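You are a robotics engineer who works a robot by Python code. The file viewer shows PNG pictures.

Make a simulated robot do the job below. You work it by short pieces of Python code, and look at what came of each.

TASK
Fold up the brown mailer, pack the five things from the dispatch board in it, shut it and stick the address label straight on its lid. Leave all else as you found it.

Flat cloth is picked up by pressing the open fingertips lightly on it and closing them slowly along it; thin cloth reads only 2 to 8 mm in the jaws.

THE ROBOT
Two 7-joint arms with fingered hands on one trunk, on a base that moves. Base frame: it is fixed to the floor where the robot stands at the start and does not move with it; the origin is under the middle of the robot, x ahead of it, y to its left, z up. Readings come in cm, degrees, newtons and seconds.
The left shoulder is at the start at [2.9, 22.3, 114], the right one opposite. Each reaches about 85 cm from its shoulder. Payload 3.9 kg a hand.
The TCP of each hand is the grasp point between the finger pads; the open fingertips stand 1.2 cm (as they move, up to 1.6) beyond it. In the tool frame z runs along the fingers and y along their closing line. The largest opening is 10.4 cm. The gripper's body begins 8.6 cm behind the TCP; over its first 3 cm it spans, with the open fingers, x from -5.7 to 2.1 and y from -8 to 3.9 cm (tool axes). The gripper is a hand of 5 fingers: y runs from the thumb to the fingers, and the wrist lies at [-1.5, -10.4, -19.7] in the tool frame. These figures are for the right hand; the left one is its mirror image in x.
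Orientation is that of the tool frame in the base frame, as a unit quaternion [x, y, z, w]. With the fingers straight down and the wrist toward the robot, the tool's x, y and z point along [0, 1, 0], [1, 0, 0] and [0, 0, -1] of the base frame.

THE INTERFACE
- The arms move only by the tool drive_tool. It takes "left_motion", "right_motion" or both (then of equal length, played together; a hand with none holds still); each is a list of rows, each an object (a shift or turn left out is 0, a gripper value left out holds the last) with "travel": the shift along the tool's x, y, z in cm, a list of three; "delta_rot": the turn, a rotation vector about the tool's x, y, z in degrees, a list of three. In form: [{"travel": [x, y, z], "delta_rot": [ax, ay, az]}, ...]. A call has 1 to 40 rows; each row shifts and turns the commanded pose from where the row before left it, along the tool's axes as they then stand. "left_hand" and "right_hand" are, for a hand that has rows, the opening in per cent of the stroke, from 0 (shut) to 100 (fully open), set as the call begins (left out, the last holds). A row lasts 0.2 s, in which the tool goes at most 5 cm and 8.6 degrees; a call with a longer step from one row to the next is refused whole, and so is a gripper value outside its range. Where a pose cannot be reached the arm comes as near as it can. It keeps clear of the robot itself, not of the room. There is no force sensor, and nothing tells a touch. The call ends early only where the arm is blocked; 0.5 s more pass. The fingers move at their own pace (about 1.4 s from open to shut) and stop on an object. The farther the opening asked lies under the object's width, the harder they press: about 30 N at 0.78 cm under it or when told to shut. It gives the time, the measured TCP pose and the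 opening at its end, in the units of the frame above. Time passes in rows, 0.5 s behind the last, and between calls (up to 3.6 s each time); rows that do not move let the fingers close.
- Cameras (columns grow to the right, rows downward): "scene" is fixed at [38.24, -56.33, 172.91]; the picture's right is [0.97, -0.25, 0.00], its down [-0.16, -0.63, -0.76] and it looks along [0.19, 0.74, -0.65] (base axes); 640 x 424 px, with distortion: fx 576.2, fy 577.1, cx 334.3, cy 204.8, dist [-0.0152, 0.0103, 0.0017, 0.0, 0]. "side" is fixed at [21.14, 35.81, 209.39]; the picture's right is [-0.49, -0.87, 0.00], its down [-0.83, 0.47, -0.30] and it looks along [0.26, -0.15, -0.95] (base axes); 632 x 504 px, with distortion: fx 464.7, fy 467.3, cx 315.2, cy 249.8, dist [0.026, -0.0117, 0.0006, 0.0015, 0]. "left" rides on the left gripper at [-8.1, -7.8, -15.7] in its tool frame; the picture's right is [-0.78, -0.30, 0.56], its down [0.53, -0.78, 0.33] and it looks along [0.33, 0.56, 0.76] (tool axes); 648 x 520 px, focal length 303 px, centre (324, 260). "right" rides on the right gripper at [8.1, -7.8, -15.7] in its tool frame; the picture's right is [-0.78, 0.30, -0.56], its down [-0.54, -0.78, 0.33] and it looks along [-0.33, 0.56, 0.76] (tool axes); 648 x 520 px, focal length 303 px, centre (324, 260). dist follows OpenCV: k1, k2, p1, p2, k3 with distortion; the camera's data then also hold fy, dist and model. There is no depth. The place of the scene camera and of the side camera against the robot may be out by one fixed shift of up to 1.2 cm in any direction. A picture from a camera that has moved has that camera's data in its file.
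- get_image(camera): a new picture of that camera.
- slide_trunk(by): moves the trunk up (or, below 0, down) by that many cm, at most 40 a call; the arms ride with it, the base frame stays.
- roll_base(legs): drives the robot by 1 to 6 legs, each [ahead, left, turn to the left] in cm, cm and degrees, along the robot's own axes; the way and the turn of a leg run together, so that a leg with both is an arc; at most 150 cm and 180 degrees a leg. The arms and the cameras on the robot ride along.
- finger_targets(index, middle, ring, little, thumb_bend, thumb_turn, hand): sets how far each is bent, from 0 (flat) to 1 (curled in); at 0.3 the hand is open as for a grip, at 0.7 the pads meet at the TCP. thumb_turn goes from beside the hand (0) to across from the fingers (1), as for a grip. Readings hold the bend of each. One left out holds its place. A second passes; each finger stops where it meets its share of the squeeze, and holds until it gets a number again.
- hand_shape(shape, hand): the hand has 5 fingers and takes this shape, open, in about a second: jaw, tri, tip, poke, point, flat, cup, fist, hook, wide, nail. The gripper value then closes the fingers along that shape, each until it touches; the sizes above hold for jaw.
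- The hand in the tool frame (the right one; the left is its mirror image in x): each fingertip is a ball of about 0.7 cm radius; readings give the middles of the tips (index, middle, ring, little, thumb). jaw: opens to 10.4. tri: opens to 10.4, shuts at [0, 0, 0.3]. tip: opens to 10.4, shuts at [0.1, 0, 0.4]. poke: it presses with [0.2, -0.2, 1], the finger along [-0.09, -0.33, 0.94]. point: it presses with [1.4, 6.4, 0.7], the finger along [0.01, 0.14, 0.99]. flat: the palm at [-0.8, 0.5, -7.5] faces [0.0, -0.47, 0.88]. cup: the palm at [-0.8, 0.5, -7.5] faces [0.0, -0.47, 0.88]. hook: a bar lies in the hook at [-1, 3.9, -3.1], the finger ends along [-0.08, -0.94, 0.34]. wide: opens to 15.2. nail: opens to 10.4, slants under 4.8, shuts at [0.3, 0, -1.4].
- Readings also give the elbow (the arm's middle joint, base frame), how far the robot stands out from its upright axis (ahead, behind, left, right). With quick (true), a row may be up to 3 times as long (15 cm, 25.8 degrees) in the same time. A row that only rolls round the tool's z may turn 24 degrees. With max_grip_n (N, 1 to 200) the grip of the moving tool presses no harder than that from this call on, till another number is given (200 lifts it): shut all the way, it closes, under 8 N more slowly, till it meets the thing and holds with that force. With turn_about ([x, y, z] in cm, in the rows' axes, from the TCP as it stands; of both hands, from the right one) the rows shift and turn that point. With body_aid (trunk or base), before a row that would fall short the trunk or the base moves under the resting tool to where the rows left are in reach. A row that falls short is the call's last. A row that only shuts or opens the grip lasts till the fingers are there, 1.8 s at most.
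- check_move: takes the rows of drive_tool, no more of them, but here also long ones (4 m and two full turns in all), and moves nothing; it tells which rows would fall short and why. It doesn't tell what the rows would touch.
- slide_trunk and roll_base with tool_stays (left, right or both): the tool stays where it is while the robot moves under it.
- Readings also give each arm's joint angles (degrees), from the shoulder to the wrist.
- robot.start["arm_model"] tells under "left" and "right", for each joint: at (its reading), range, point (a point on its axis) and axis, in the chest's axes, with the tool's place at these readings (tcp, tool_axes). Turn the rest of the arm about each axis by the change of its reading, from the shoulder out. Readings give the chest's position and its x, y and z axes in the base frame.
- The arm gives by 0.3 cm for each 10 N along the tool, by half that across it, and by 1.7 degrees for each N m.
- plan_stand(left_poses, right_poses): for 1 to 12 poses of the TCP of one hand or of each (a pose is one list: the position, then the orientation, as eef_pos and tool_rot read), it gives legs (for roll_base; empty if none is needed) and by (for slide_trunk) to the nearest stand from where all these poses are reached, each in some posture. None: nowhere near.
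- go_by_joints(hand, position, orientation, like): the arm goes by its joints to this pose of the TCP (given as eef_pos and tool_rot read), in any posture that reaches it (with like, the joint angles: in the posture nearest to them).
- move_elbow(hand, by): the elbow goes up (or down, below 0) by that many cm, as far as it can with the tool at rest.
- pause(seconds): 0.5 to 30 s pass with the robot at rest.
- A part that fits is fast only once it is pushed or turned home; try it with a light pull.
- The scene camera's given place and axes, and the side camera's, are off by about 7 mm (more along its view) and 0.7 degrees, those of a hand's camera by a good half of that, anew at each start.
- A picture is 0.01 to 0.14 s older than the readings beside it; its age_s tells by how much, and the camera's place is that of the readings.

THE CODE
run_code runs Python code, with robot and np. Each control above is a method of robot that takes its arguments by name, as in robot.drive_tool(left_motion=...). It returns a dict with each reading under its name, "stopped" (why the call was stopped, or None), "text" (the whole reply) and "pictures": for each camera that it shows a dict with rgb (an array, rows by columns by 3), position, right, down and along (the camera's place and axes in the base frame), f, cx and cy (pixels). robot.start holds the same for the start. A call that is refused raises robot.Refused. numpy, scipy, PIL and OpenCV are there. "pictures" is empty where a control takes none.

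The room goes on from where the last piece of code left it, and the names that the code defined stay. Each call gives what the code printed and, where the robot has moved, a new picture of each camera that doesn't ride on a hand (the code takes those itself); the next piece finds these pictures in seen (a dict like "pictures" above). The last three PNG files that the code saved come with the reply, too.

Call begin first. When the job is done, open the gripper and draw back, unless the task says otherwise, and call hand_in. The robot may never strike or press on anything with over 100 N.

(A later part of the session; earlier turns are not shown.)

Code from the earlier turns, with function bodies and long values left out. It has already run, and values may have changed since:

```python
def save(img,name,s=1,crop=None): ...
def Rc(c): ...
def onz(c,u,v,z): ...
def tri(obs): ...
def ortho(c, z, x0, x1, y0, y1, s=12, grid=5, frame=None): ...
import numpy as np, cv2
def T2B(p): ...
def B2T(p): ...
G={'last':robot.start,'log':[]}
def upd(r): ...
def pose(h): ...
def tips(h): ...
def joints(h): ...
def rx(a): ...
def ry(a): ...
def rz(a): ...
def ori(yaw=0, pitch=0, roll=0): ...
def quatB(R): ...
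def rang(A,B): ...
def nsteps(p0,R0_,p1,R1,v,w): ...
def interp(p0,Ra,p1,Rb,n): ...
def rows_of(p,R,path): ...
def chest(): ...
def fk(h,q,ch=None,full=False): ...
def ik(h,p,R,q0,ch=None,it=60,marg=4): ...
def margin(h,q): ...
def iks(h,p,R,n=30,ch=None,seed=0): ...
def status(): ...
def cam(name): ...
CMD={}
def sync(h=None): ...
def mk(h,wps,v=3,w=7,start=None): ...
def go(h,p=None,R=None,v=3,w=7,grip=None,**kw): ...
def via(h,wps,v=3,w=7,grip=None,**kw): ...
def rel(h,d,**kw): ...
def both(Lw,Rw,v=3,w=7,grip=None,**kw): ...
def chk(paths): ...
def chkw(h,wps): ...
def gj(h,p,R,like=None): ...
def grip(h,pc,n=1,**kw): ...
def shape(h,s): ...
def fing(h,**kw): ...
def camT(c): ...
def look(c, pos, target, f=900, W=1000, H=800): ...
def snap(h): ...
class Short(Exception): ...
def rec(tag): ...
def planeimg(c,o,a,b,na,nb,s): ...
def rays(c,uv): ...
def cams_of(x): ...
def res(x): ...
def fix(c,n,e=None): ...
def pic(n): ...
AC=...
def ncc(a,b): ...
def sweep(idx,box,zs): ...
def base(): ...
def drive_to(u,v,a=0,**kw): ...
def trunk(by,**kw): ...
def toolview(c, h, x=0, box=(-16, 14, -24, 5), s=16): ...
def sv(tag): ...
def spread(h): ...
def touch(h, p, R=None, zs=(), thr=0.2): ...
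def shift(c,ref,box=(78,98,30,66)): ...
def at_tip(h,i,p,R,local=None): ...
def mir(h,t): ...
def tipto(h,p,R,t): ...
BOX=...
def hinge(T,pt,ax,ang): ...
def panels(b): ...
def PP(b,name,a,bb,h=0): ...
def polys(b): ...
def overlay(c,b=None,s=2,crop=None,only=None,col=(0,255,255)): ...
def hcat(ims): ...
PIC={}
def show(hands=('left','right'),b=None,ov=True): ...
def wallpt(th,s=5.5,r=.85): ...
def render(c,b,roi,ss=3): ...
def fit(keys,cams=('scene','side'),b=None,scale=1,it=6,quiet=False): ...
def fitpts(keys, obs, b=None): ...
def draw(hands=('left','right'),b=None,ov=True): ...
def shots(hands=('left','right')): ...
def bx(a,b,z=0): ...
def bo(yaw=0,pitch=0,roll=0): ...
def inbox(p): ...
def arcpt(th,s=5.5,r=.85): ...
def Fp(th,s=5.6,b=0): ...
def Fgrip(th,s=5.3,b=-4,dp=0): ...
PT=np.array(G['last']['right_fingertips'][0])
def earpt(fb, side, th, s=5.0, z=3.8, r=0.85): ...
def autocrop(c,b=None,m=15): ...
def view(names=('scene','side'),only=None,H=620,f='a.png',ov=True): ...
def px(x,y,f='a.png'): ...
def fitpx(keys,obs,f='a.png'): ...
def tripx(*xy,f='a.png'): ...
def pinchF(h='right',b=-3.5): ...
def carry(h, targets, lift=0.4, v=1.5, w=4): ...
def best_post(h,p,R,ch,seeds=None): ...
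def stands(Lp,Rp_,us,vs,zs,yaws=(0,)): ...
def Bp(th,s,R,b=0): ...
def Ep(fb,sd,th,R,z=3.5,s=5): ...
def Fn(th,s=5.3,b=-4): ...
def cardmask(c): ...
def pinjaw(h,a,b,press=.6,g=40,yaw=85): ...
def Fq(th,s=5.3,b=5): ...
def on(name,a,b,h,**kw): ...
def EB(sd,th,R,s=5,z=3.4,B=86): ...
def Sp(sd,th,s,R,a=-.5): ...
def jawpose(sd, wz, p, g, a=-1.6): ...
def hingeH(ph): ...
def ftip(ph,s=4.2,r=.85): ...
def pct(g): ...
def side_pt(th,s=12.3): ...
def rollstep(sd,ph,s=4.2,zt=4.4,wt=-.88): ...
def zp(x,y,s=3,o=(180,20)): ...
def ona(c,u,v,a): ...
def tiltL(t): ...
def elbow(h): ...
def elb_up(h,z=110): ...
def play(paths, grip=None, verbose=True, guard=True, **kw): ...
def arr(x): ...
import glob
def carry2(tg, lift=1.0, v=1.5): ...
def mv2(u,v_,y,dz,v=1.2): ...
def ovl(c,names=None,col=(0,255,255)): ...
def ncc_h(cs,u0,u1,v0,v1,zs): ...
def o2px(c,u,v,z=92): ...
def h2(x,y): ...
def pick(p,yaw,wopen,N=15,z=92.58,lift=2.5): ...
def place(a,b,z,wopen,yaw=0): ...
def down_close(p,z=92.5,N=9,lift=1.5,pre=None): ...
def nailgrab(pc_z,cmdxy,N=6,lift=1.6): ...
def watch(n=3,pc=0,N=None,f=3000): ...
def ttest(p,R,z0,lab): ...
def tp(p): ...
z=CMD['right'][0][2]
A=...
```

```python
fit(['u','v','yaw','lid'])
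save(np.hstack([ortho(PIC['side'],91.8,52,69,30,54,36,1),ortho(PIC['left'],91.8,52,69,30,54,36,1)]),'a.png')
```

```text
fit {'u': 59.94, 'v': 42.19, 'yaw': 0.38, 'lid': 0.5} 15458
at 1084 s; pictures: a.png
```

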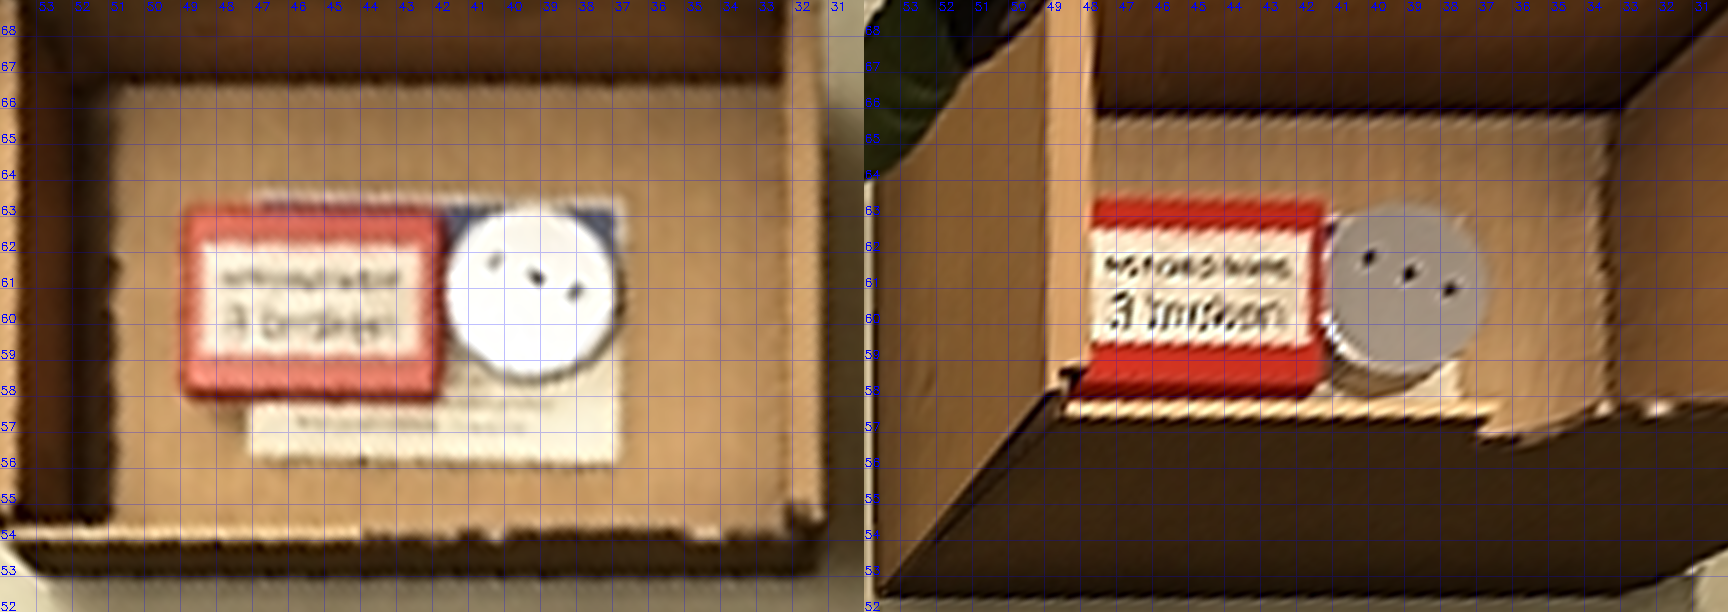

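```python
place(.6,-3.3,2.35,6.3,yaw=4)
shots(); save(PIC['right']['rgb'],'b.png',1.5)
```

```text
right at [60.69 38.58 99.95] err [ 0.13 -0.31 -0.1 ] rot 0.2 w 4.53 marg 26
w 4.53
right at [60.54 38.64 94.15] err [-0.02 -0.25 -0.25] rot 0.2 w 4.52 marg 30
right at [60.54 38.47 92.97] err [-0.03 -0.43  0.07] rot 0.2 w 4.55 marg 31
right at [60.55 38.61 92.87] err [-0.02 -0.28 -0.03] rot 0.3 w 6.29 marg 31
right at [60.48 38.61 94.77] err [-0.08 -0.28 -0.13] rot 0.3 w 6.29 marg 29
right at [ 59.75  38.53 101.51] err [-0.12 -0.36 -0.04] rot 0.2 w 6.29 marg 24
at 1100 s; pictures: scene, side, b.png
```

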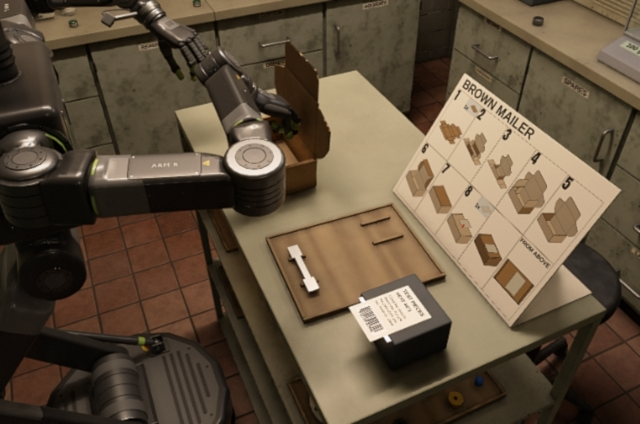

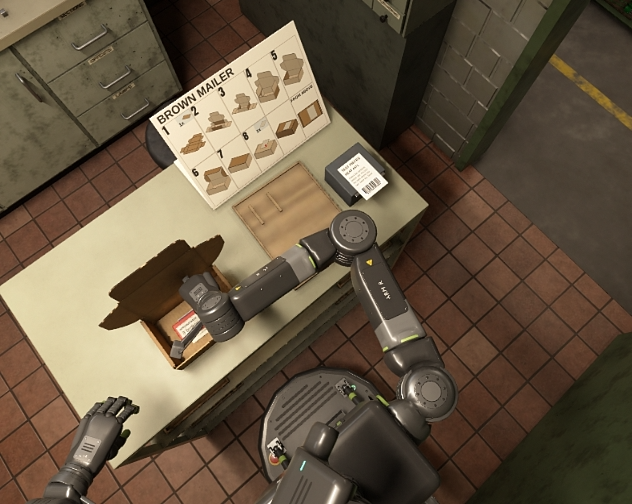

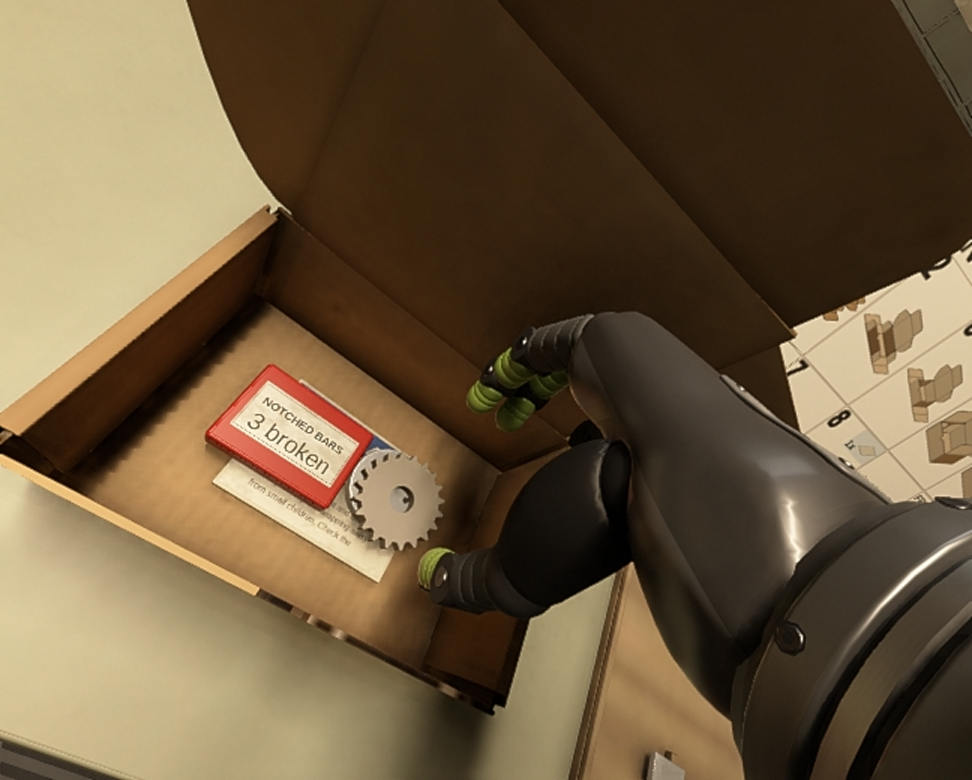

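```python
go('right',(58.7,20,101),ori(0,0),v=2.5,grip=32)
print(chkw('right',[((54.2,8,97),ori(-2.5,0)),((54.2,8,92.5),None)])['text'][:200])
go('right',(54.2,8,96),ori(-2.5,0),v=2); go('right',(54.2,8,94.2),None,v=1)
shots(); c=PIC['right']
save(np.hstack([ortho(c,92.3,48,60,-1,16,45,1),ortho(PIC['left'],92.3,48,60,-1,16,45,1)]),'a.png'); print(joints('right'),tips('right')[[0,1,4]])
```

```text
right at [ 58.86  19.58 100.93] err [ 0.16 -0.42 -0.07] rot 0.4 w 3.22 marg 21
every row is in reach
right fingertips at the last pose, as now bent (base frame): [[54.2, 18.8, 92.1], [54.3, 17.0, 92.1], [51.6, 14.9, 98.0], [51.6, 13.8, 98.6], [49.5, 17.2, 92.2]]
every row is in reach
right fingertips at the last pose, as now bent (base frame): [[54.2, 18.8, 92.1], [54.3, 17.0, 92.1], [51.6, 14.9, 98.0], [51.6, 13.8, 98.6], [49.5, 17.2, 92.2]]
right at [54.29  7.57 95.98] err [ 0.09 -0.43 -0.02] rot 0.4 w 3.22 marg 14
right at [54.22  7.69 94.1 ] err [ 0.02 -0.31 -0.1 ] rot 0.4 w 3.22 marg 15
[ 74.2  77.2 -83.2 128.7  48.2 -64.5  62.8] [[56.62  8.44 93.63]
 [56.49  6.73 93.7 ]
 [51.84  7.79 93.71]]
at 1105 s; pictures: scene, side, a.png
```

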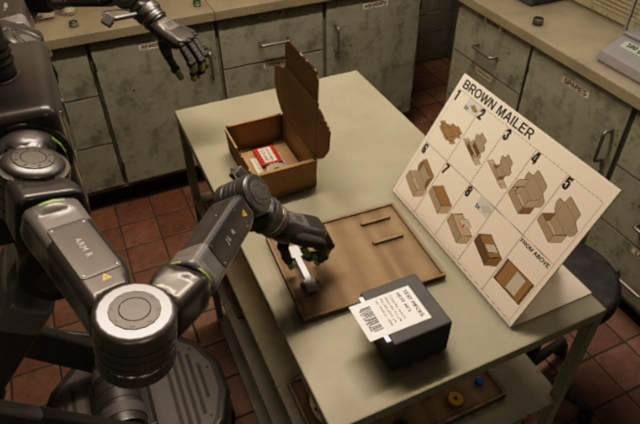

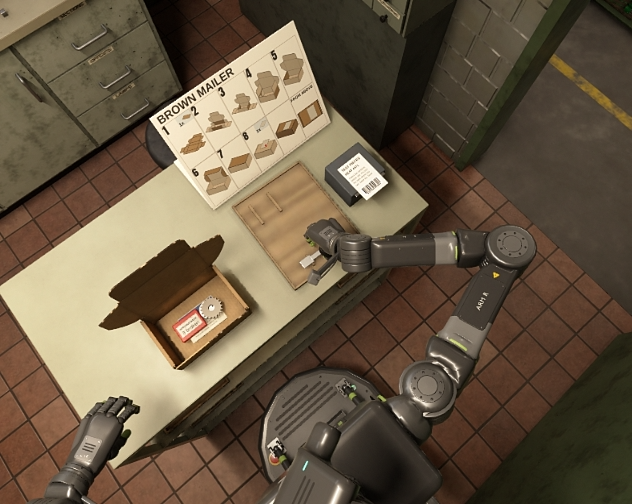

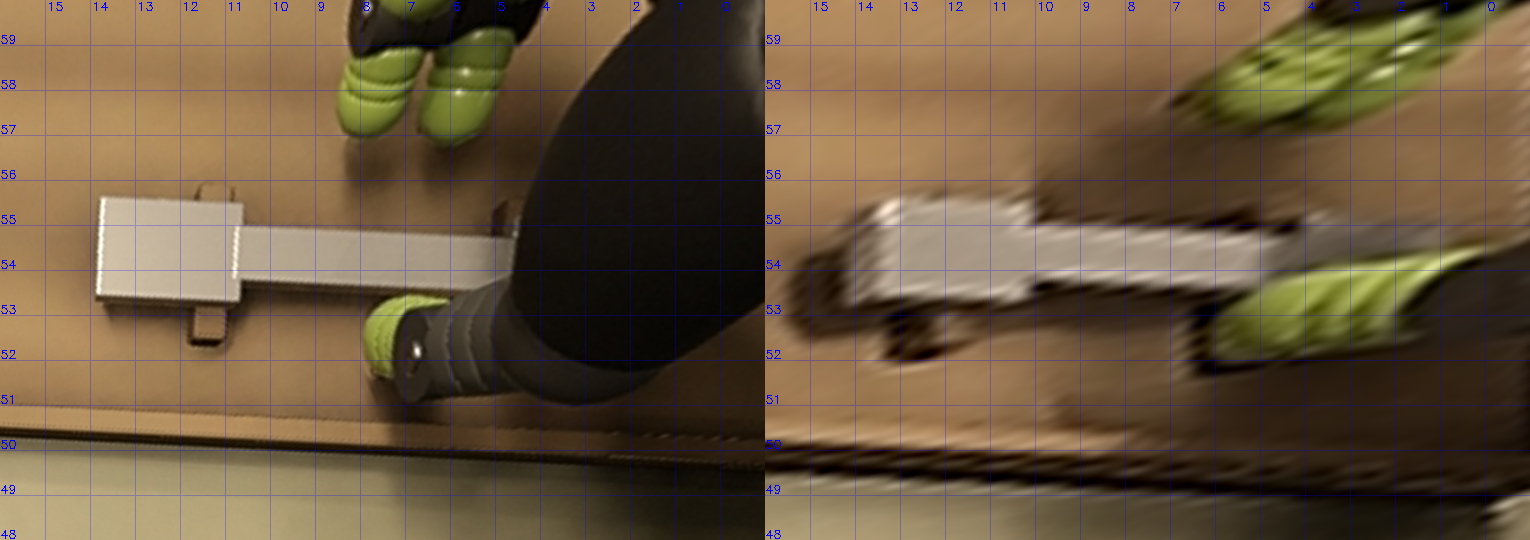

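```python
down_close((54.27,7.6),z=92.58,N=14,lift=2)
shots(); save(np.hstack([look(PIC['right'],None,CMD['right'][0]-[0,0,.5],800,600,500)['rgb'],look(PIC['left'],None,CMD['right'][0],3000,600,500)['rgb'],look(PIC['scene'],None,CMD['right'][0],4000,600,500)['rgb']]),'a.png')
```

```text
right at [54.2   7.59 93.28] err [ 0.   -0.41  0.  ] rot 0.4 w 3.22 marg 16
right at [54.17  7.49 92.67] err [-0.1  -0.44  0.09] rot 0.4 w 3.22 marg 16
[[56.57  8.24 92.2 ]
 [56.44  6.54 92.27]
 [51.8   7.59 92.28]]
right at [54.18  7.49 92.64] err [-0.09 -0.44  0.06] rot 0.4 w 0.71 marg 16
[[55.25  8.33 92.24]
 [55.19  6.5  92.24]
 [53.08  7.49 92.38]]
right at [54.4   7.64 94.68] err [ 0.14 -0.29  0.1 ] rot 0.4 w 0.71 marg 15
1111.6 0.71
1112.3 0.71
1113.0 0.71
at 1113 s; pictures: scene, side, a.png
```

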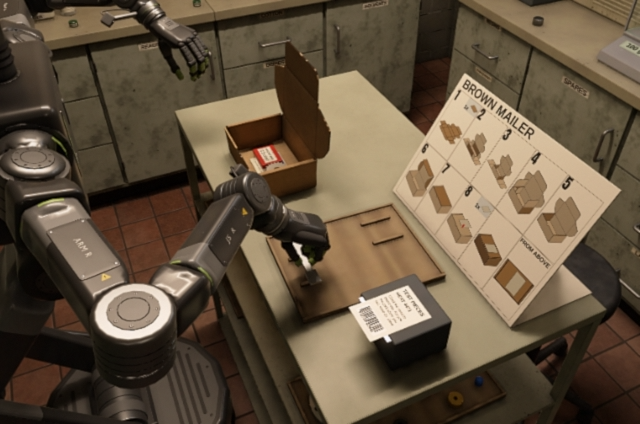

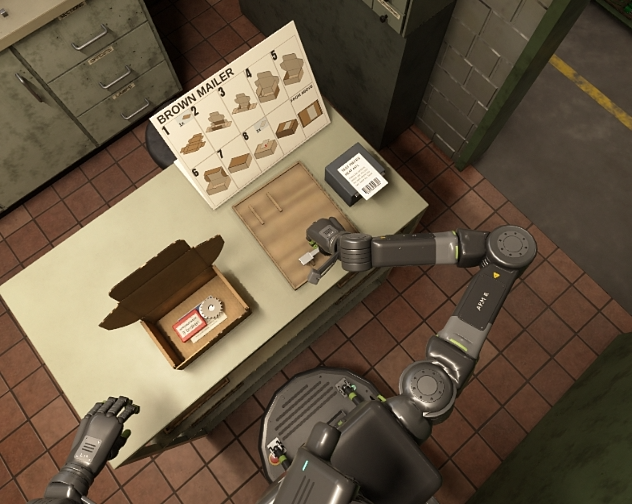

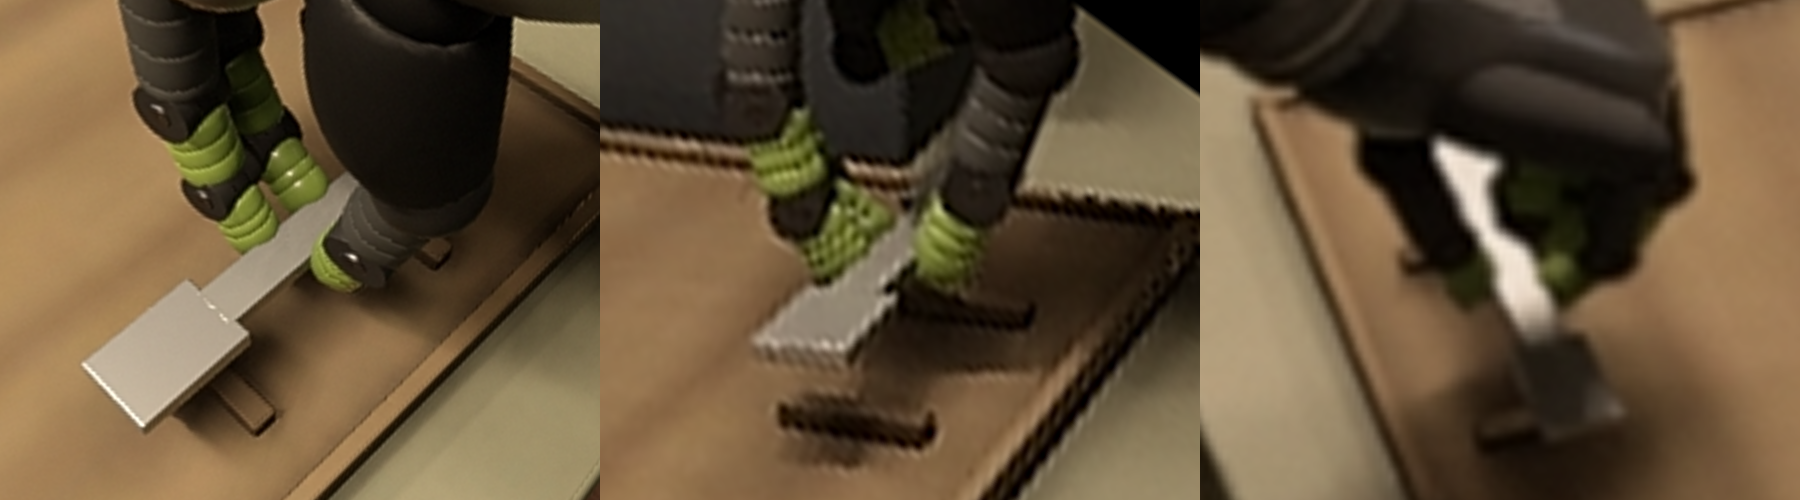

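```python
place(.7,.7,3.25,2.6,yaw=0)
go('right',(55,24,106),ori(40,0),v=2.5)
shots(); save(PIC['right']['rgb'],'b.png',1.5); save(ortho(PIC['side'],92.3,52,69,30,54,36,1),'a.png')
```

```text
right at [60.63 42.52 99.99] err [-0.01 -0.37 -0.06] rot 0.2 w 0.48 marg 22
w 0.48
right at [60.6  42.55 95.4 ] err [-0.04 -0.35  0.1 ] rot 0.1 w 0.48 marg 26
right at [60.61 42.5  93.78] err [-0.03 -0.4  -0.02] rot 0.2 w 0.47 marg 26
right at [60.62 42.52 93.79] err [-0.02 -0.38 -0.01] rot 0.2 w 2.48 marg 27
right at [60.6  42.62 95.87] err [-0.03 -0.28  0.07] rot 0.2 w 2.48 marg 25
right at [ 59.81  42.51 101.76] err [-0.13 -0.38  0.21] rot 0.2 w 2.48 marg 20
right at [ 55.02  23.61 105.97] err [ 0.02 -0.39 -0.03] rot 0.4 w 2.48 marg 21
at 1130 s; pictures: scene, side, b.png, a.png
```

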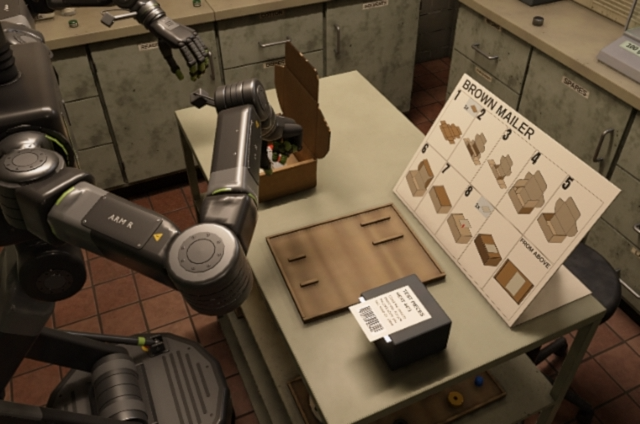

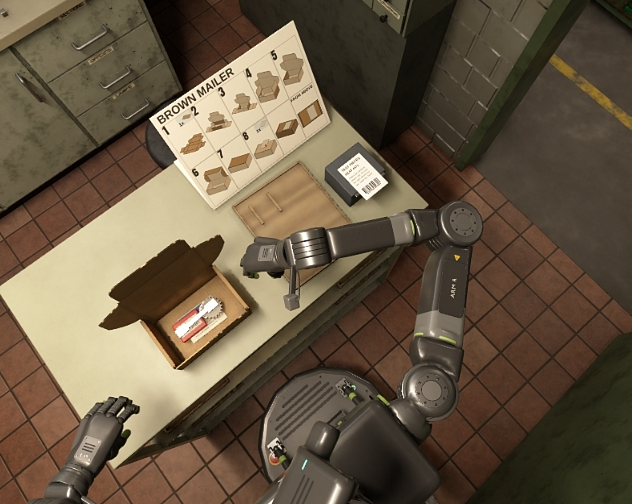

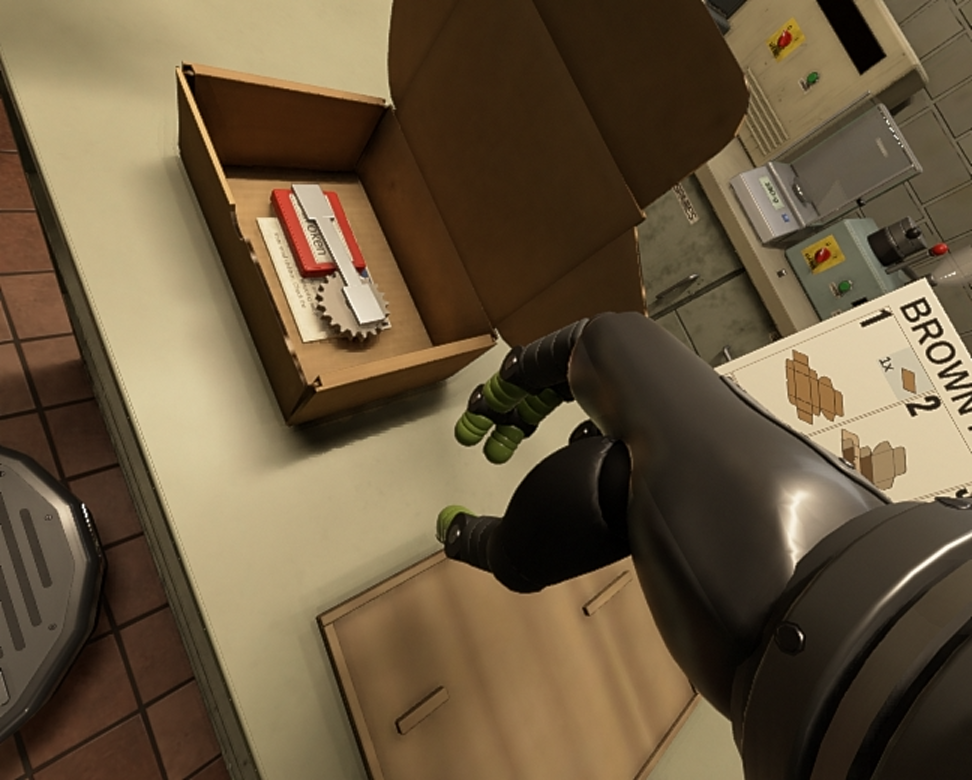

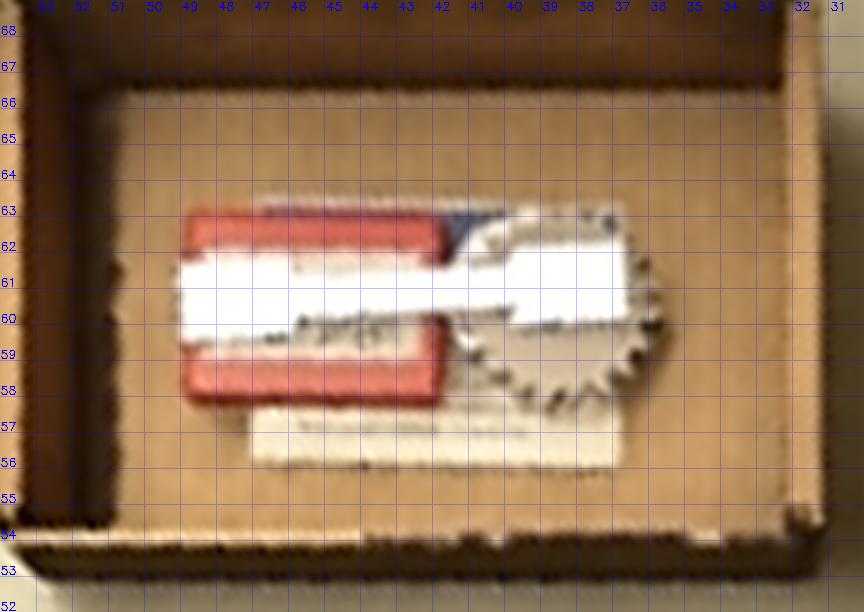

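```python
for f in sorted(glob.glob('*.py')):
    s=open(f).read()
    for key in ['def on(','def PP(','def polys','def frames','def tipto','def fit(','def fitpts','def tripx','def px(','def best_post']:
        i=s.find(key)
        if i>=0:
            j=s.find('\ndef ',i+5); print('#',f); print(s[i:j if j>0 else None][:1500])
P=polys(dict(BOX,u=0,v=0,z=0,yaw=0,B=0,lid=0,tuck=0,F=0))
for k in('B','lid','tuck','dR','F'): print(k,np.round(P[k][:,:2],2).tolist())
```

```text
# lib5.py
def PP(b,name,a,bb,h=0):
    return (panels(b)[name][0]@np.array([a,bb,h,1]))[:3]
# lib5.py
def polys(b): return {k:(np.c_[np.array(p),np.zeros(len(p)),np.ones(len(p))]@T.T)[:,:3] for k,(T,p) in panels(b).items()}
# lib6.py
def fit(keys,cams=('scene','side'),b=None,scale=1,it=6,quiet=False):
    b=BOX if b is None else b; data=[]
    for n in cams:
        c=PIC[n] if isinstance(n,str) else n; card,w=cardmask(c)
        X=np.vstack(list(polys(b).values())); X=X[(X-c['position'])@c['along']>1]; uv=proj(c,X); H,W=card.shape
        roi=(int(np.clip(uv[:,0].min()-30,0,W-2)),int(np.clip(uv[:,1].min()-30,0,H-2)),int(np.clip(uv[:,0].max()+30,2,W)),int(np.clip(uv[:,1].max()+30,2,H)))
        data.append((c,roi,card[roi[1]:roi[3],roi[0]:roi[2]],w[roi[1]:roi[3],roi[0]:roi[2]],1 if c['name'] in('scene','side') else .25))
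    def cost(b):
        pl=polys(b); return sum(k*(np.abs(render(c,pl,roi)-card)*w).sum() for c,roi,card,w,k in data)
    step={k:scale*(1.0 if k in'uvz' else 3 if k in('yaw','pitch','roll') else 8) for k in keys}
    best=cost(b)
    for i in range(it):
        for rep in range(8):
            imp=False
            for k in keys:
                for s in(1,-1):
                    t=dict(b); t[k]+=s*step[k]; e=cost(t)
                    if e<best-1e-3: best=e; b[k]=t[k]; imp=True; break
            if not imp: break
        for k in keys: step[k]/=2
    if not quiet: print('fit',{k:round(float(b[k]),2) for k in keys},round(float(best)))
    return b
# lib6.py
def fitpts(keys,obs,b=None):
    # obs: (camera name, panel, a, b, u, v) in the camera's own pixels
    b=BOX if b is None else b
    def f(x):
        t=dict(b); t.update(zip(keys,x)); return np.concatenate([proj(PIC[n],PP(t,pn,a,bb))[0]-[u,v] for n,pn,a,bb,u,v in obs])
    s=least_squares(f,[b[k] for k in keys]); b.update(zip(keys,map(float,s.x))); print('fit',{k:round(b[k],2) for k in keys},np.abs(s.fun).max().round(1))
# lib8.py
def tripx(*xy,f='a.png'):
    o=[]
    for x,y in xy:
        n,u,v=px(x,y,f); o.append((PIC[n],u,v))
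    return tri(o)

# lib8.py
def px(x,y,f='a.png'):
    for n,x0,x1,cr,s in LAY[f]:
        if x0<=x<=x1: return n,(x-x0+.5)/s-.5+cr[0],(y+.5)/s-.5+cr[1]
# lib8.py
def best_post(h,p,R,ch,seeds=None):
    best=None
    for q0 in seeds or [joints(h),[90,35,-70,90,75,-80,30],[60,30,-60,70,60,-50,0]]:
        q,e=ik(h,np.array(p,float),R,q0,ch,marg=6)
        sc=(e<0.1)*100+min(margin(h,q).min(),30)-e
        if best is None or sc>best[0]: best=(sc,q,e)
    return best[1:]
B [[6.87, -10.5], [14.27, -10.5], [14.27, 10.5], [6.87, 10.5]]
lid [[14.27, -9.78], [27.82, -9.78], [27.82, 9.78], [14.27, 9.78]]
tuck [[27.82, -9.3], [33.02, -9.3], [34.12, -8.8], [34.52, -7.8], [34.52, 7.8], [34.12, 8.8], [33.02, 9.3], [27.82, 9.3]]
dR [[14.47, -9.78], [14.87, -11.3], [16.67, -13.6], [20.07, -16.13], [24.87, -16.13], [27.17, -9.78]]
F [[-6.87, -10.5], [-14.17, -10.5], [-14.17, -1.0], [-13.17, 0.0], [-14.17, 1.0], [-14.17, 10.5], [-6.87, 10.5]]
at 1130 s; pictures: none, as the robot has not moved
```

```python
shots(); fit(['u','v','yaw','lid','tuck','dL','dR']); BOX.update(dL=0,dR=0)
print(PP(BOX,'lid',27.8,0,0),PP(BOX,'lid',27.8,0,1))
drive_to(13.1,42,0)
def holdpose(sd,dep=5.2,b=5.0,roll=8):
    # sd=-1: right flap gets folded, left hand holds
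    return PP(BOX,'tuck',34.52-dep,sd*b,0), ori(BOX['yaw'],-4.5,sd*roll)
def flaptip(sd,th,r=5.0,s=8.6,off=.85):
    t=dict(BOX); k='dR' if sd<0 else 'dL'; t[k]=th
    return PP(t,k,14.27+s,sd*(9.78+r),-off)
def pushR(sd,th):
    yaw=90-max(0,th-70)*.4
    return bo(-sd*yaw,50)
for th in (0,45,90,137): print(th,inbox(flaptip(-1,th)).round(2))
ch=chest()
for h,(p,R) in [('left',holdpose(-1)),('right',holdpose(1))]:
    q,e=best_post(h,p,R,ch); print(h,q.round(0),round(e,2),margin(h,q).round(0))
for th in (-20,0,45,90,137):
    R=pushR(-1,th); q,e=best_post('right',flaptip(-1,th)-R@PT,R,ch); print(th,q.round(0),round(e,2),margin('right',q).min().round(0))
```

```text
Traceback (most recent call last):
  File "code138", line 1, in <module>
    shots(); fit(['u','v','yaw','lid','tuck','dL','dR']); BOX.update(dL=0,dR=0)
             ~~~^^^^^^^^^^^^^^^^^^^^^^^^^^^^^^^^^^^^^^^^
KeyError: 'scene'
at 1130 s; pictures: none, as the robot has not moved
```

```python
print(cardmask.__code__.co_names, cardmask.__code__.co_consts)
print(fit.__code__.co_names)
import traceback
try: fit(['u'])
except Exception: traceback.print_exc()
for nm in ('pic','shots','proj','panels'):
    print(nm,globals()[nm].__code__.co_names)
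```

```text
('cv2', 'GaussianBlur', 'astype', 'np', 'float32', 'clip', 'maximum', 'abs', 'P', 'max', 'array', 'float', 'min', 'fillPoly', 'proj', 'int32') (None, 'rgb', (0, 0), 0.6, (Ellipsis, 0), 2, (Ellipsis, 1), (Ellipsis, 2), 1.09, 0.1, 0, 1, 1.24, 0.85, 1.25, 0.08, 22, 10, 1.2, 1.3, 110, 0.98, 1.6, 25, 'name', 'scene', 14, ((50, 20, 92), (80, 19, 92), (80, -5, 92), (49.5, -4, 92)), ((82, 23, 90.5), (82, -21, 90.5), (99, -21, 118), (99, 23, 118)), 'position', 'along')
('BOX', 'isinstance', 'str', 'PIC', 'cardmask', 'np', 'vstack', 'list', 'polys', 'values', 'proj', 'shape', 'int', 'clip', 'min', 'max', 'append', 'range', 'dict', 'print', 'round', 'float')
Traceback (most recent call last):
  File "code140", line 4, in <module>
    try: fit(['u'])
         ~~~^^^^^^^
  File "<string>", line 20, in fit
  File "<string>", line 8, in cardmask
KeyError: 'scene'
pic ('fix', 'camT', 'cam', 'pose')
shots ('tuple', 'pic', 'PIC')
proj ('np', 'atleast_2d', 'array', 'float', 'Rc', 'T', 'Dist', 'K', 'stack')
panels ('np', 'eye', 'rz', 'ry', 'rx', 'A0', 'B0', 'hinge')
at 1130 s; pictures: none, as the robot has not moved
```

```python
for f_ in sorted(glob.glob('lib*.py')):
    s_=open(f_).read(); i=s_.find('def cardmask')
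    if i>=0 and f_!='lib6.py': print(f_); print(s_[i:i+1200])
import dis
ins=list(dis.get_instructions(cardmask)); i=[n for n,x in enumerate(ins) if x.argval=='P'][0]
print([(x.opname,x.argval) for x in ins[i-12:i+22]])
print(os.listdir('pics')[:10] if 'os' in globals() else glob.glob('pics/*')[:10], AC[17].keys(), AC[17].get('name'))
# which one-letter globals do helpers use?
import types
used=set()
for k_,v_ in list(globals().items()):
    if isinstance(v_,types.FunctionType):
        for n_ in v_.__code__.co_names:
            if len(n_)<=2 and n_ in globals() and not callable(globals()[n_]): used.add((n_,k_))
print(sorted(used))
```

```text
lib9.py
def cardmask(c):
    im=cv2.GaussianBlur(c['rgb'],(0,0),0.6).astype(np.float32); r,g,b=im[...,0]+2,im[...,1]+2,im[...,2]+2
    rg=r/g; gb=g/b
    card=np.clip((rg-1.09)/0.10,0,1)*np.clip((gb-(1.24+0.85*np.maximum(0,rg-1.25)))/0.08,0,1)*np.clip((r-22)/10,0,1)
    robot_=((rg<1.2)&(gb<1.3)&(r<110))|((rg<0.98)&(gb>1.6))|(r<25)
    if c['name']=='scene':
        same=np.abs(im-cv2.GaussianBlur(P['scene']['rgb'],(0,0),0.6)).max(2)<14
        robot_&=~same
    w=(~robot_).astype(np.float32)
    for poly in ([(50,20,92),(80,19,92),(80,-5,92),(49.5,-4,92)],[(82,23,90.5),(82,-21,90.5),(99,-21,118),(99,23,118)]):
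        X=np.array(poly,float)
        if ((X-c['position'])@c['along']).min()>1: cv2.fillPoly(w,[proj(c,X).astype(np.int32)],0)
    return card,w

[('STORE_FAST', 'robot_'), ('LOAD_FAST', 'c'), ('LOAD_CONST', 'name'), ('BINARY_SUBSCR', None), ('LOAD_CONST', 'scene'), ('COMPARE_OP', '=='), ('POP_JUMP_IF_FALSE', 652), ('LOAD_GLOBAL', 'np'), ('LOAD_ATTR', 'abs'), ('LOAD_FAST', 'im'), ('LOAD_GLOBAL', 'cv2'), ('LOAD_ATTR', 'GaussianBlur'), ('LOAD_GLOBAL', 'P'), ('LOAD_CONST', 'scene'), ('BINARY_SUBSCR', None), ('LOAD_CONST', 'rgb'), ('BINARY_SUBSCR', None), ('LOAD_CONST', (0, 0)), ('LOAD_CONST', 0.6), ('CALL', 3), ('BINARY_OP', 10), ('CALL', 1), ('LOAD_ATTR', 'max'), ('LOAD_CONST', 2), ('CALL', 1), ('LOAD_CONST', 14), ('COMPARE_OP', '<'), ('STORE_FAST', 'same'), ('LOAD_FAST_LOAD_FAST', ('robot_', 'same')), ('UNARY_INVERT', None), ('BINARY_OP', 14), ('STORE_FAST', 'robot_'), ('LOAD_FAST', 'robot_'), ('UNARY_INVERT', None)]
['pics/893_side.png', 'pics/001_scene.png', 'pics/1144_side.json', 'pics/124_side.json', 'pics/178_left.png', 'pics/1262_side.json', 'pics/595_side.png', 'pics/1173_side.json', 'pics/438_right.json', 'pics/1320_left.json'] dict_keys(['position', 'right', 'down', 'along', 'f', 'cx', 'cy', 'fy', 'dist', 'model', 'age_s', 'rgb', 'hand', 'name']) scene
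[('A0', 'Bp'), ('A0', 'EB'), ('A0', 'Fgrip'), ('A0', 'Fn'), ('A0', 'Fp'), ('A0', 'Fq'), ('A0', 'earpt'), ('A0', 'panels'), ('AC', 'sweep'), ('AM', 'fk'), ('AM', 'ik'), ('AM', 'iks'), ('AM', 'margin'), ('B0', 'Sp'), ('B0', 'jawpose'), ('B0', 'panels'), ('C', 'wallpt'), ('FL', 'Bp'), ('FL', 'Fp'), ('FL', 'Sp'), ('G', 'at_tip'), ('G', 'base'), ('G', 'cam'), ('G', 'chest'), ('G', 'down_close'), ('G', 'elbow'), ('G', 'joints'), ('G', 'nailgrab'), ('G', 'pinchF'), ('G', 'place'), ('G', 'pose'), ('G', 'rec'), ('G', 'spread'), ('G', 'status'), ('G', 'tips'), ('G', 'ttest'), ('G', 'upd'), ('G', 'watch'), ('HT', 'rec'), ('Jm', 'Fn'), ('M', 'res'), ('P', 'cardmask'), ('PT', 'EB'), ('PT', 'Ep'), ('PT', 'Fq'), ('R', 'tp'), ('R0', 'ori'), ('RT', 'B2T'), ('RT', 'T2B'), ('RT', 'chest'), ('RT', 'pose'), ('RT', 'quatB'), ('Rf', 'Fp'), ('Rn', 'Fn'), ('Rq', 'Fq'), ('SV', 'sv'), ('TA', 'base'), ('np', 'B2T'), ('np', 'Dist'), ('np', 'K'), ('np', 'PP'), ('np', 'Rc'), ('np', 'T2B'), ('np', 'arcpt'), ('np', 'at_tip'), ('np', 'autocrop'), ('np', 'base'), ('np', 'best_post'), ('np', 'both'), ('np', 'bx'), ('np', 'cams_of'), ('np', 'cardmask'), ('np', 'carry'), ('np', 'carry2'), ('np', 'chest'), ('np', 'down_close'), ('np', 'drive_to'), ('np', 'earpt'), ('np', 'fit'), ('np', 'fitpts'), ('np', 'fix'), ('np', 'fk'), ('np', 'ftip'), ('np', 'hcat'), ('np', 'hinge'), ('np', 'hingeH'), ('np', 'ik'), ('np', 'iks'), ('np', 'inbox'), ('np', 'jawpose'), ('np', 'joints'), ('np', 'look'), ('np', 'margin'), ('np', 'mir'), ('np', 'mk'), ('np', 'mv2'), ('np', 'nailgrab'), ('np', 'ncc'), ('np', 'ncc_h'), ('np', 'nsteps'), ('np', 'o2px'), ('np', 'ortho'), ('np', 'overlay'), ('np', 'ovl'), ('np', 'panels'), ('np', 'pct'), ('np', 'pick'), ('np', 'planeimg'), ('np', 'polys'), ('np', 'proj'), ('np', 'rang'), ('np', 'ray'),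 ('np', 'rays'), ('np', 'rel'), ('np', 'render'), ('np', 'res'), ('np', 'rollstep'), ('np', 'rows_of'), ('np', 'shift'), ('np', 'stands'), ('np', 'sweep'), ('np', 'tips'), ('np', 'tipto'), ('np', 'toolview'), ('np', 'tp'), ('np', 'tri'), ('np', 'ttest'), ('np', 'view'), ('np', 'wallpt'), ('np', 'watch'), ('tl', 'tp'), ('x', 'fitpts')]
at 1130 s; pictures: none, as the robot has not moved
```

```python
P={'scene':AC[17],'side':AC[18]}
shots(); fit(['u','v','yaw','lid'])
print(PP(BOX,'lid',27.8,0,0),PP(BOX,'lid',27.8,0,1))
drive_to(13.1,42,0)
def holdpose(sd,dep=5.2,b=5.0,roll=8):
    # sd=-1: right flap gets folded, left hand holds
    return PP(BOX,'tuck',34.52-dep,sd*b,0), ori(BOX['yaw'],-4.5,sd*roll)
def flaptip(sd,th,r=5.0,s=8.6,off=.85):
    t=dict(BOX); k='dR' if sd<0 else 'dL'; t[k]=th
    return PP(t,k,14.27+s,sd*(9.78+r),-off)
def pushR(sd,th):
    yaw=90-max(0,th-70)*.4
    return bo(-sd*yaw,50)
for th in (0,45,90,137): print(th,inbox(flaptip(-1,th)).round(2))
ch=chest()
for h,(p,R) in [('left',holdpose(-1)),('right',holdpose(1))]:
    q,e=best_post(h,p,R,ch); print(h,p,q.round(0),round(e,2),margin(h,q).round(0))
for th in (-20,0,45,90,137):
    R=pushR(-1,th); q,e=best_post('right',flaptip(-1,th)-R@PT,R,ch); print(th,q.round(0),round(e,2),margin('right',q).min().round(0))
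```

```text
fit {'u': 59.94, 'v': 42.13, 'yaw': 0.38, 'lid': 0.5} 14309
[ 68.52  42.18 111.41] [ 67.52  42.18 111.49]
base [12.74 42.   -0.  ]
0 [  9.04 -14.78  15.88]
45 [  5.26 -13.92  16.18]
90 [  3.21 -10.63  16.34]
137 [ 4.17 -6.7  16.26]
left [ 68.67  37.19 112.93] [ 98.   9. -74.  76.  65. -89.  67.] 0.0 [ 72.  32.  73.  68.  99.  26. 105.]
right [ 68.61  47.19 112.93] [100.   9. -76.  75.  67. -87.  67.] 0.0 [ 70.  32.  71.  69.  97.  28. 105.]
-20 [ 74.  22. -53.  16. 142. -99. -98.] 0.02 14.0
0 [ 67.  28. -42.  33. 136. -95. -91.] 0.01 20.0
45 [ 56.  34. -34.  55. 134. -87. -83.] 0.02 28.0
90 [ 45.  41. -33.  78. 134. -68. -76.] 0.0 30.0
137 [ 36.  47. -35. 101. 122. -35. -63.] 0.0 42.0
at 1132 s; pictures: scene, side
```

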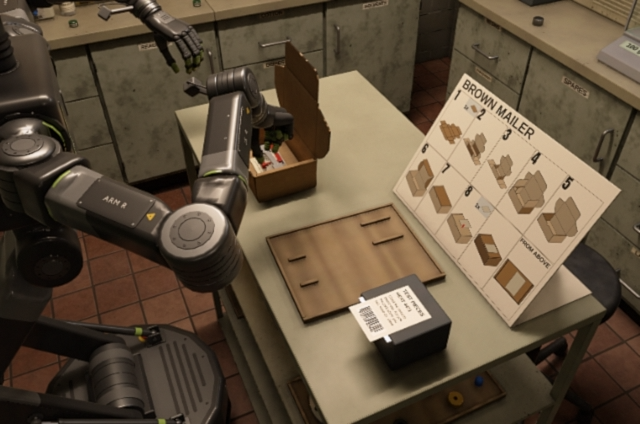

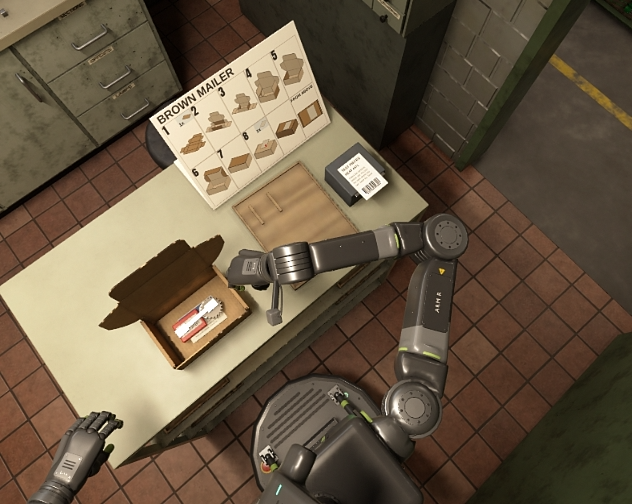

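```python
def pushR(sd,th):
    yaw=72-max(0,th-70)*.15
    return bo(-sd*yaw,48)
go('right',(58,16,108),bo(60,30),v=2.5)
drive_to(15.3,42,0)
shape('right','point'); print(G['last']['right_fingertips'])
p,R=holdpose(-1)
grip('left',45,1)
via('left',[((56,58,122),ori(-25,0,0)),(p+[.7,.6,9],R)],v=2.5)
shots(); view(['scene','side','left','right']); status()
```

```text
right at [ 57.96  16.   107.8 ] err [-0.04  0.   -0.2 ] rot 0.2 w 2.48 marg 29
base [15.57 42.09 -0.6 ]
[[1.44, 6.68, -0.18], [-0.98, -0.78, -5.51], [-2.52, -1.1, -5.65], [-3.67, -1.02, -6.12], [1.84, 3.36, -2.69]]
left at [ 50.53  67.88 107.11] err [0.1 0.  0.1] rot 0.2 w 4.65 marg 16
left at [ 69.51  37.65 121.9 ] err [ 0.14 -0.14 -0.03] rot 0.4 w 4.64 marg 18
left p [ 69.51  37.65 121.9 ] z [-0.08 -0.14 -0.99] y [ 1.    0.01 -0.08] w 4.64 q [105.6   7.3 -67.8  71.4  69.2 -96.6  63.9] elb [ 48.86  66.39 128.41]
right p [ 60.69  15.73 107.64] z [ 0.24  0.44 -0.87] y [0.43 0.75 0.5 ] w 9.63 q [ 64.1  79.1 -58.4 106.4 134.8 -44.8 -53.8] elb [ 24.66 -12.41 116.85]
chest [ 13.42  41.62 119.56] robot [15.57 42.09] 10.0 trunk [-31.2, 7.9] t 1143.4
at 1143 s; pictures: scene, side, a.png
```

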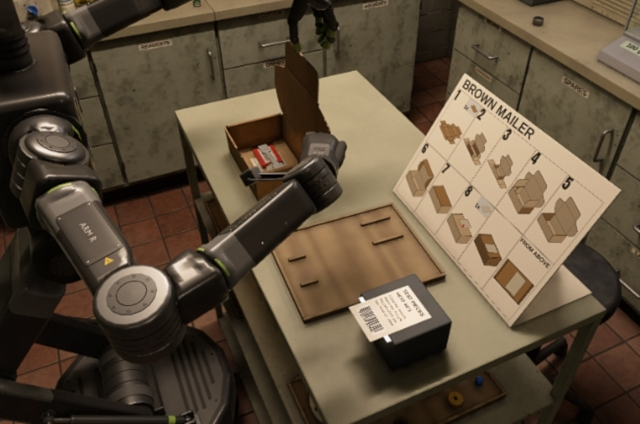

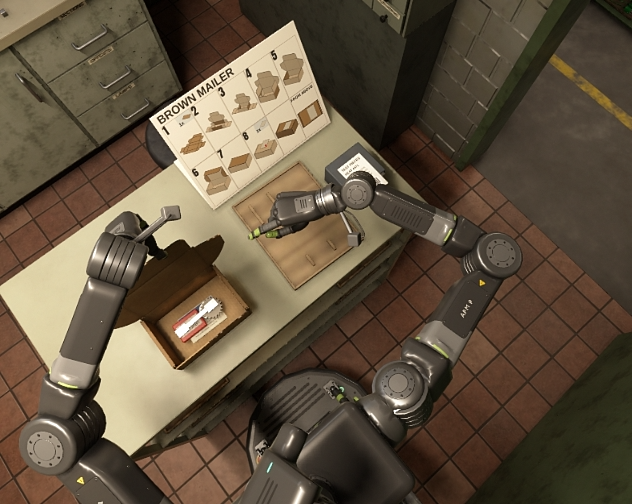

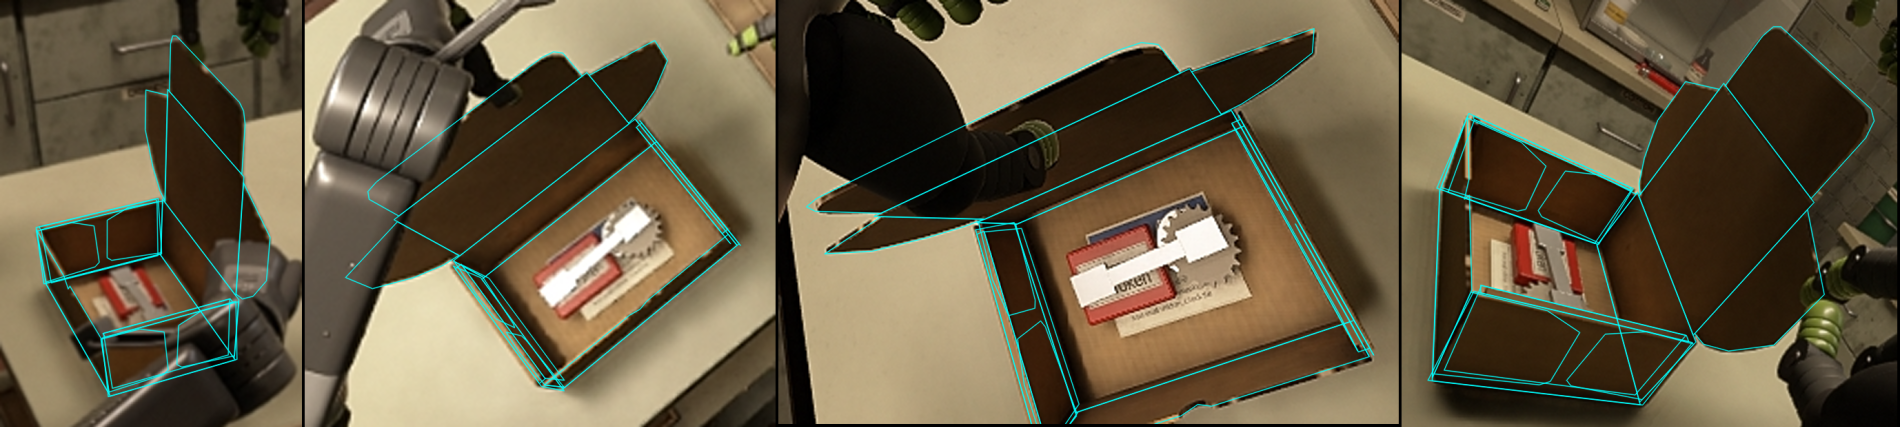

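```python
p,R=holdpose(-1)
go('left',p+[.15,.2,0],R,v=1.2)
print(inbox(pose('left')[0]),inbox(p))
grip('left',12,4); grip('left',0,4,max_grip_n=20)
PT=np.array([1.42,6.5,-.1])
def pushto(h,sd,th,r=5.0,s=8.6,off=.85):
    R=pushR(sd,th); t=PT*([1,1,1] if h=='right' else [-1,1,1]); return flaptip(sd,th,r,s,off)-R@t,R
via('right',[pushto('right',-1,-12,r=10),pushto('right',-1,-18,r=5.2)],v=1.5,w=5)
shots(); fit(['u','v','yaw']); view(['scene','side','left','right']); print(inbox(tips('right')[0]),elbow('right'))
```

```text
left at [ 68.77  37.22 112.97] err [-0.05 -0.16  0.04] rot 0.3 w 4.64 marg 24
[ 8.8  -4.96 22.42] [ 8.7  -5.   22.38]
left at [ 68.79  37.22 112.99] err [-0.03 -0.16  0.06] rot 0.3 w 1.07 marg 24
left at [ 68.93  37.21 112.96] err [ 0.11 -0.17  0.03] rot 0.5 w 0.0 marg 24
right at [ 70.73  23.11 101.45] err [ 0.03 -0.12  0.04] rot 0.3 w 9.63 marg 23
fit {'u': 59.88, 'v': 41.85, 'yaw': 1.78} 16780
[ 10.32 -14.66  15.53] [ 35.46  -3.36 105.33]
at 1152 s; pictures: scene, side, a.png
```

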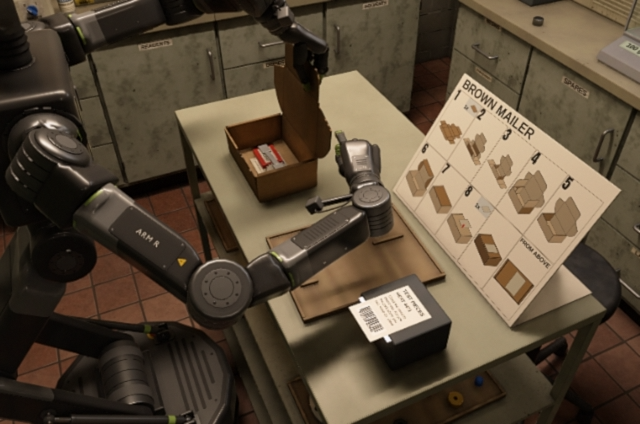

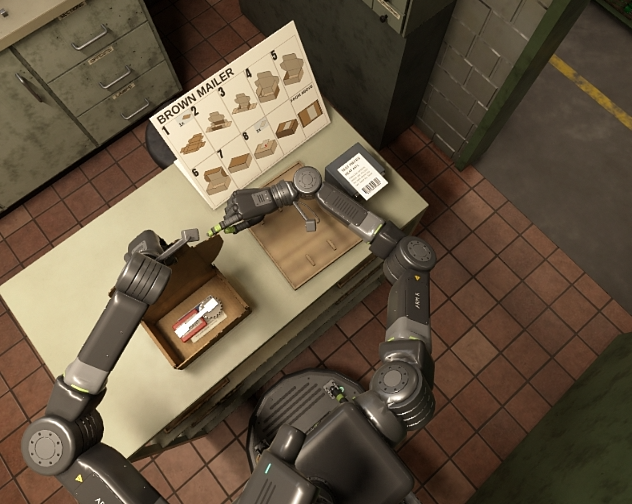

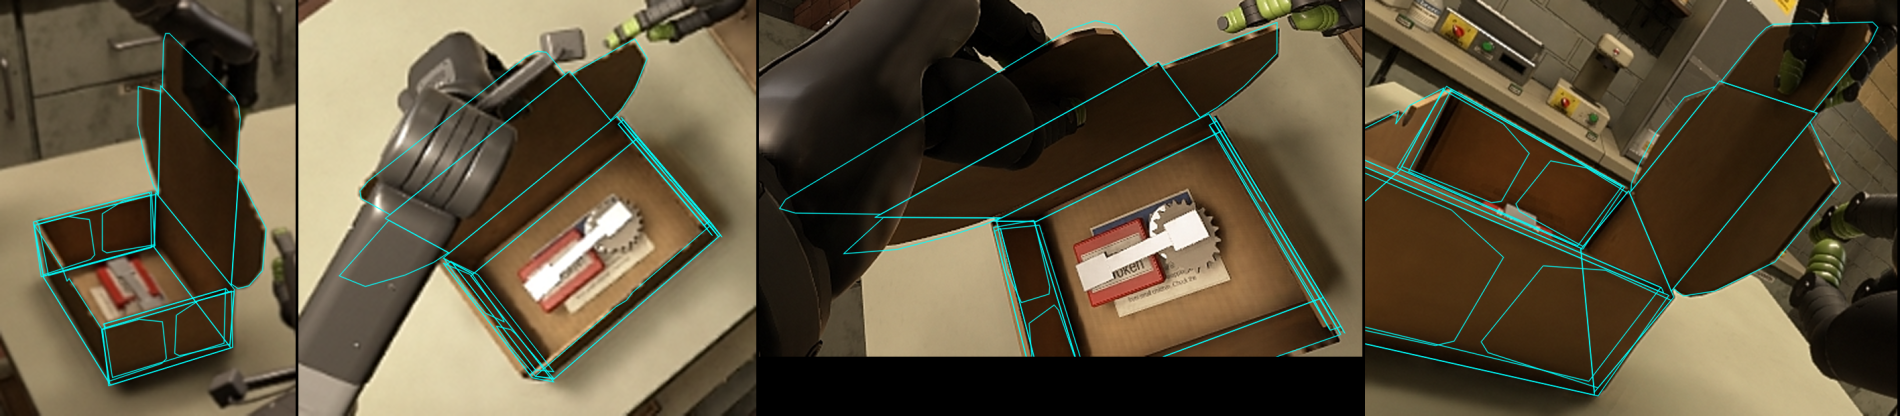

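```python
elb_up('right',111)
BOX['tuck']=3
via('right',[pushto('right',-1,th) for th in (0,15,30,45,60,70)],v=.6,w=4)
BOX['dR']=70
shots(); view(['scene','side','left','right']); print(inbox(tips('right')[0]),elbow('right'),pose('left')[0]-CMD['left'][0])
```

```text
elbow right [ 36.16  -5.41 110.56]
right at [ 64.17  25.01 102.01] err [-0.06 -0.17  0.07] rot 0.4 w 0.0 marg 22
[  3.8  -12.55  16.01] [ 30.7   -6.55 105.31] [ 0.2  -0.01  0.08]
at 1158 s; pictures: scene, side, a.png
```

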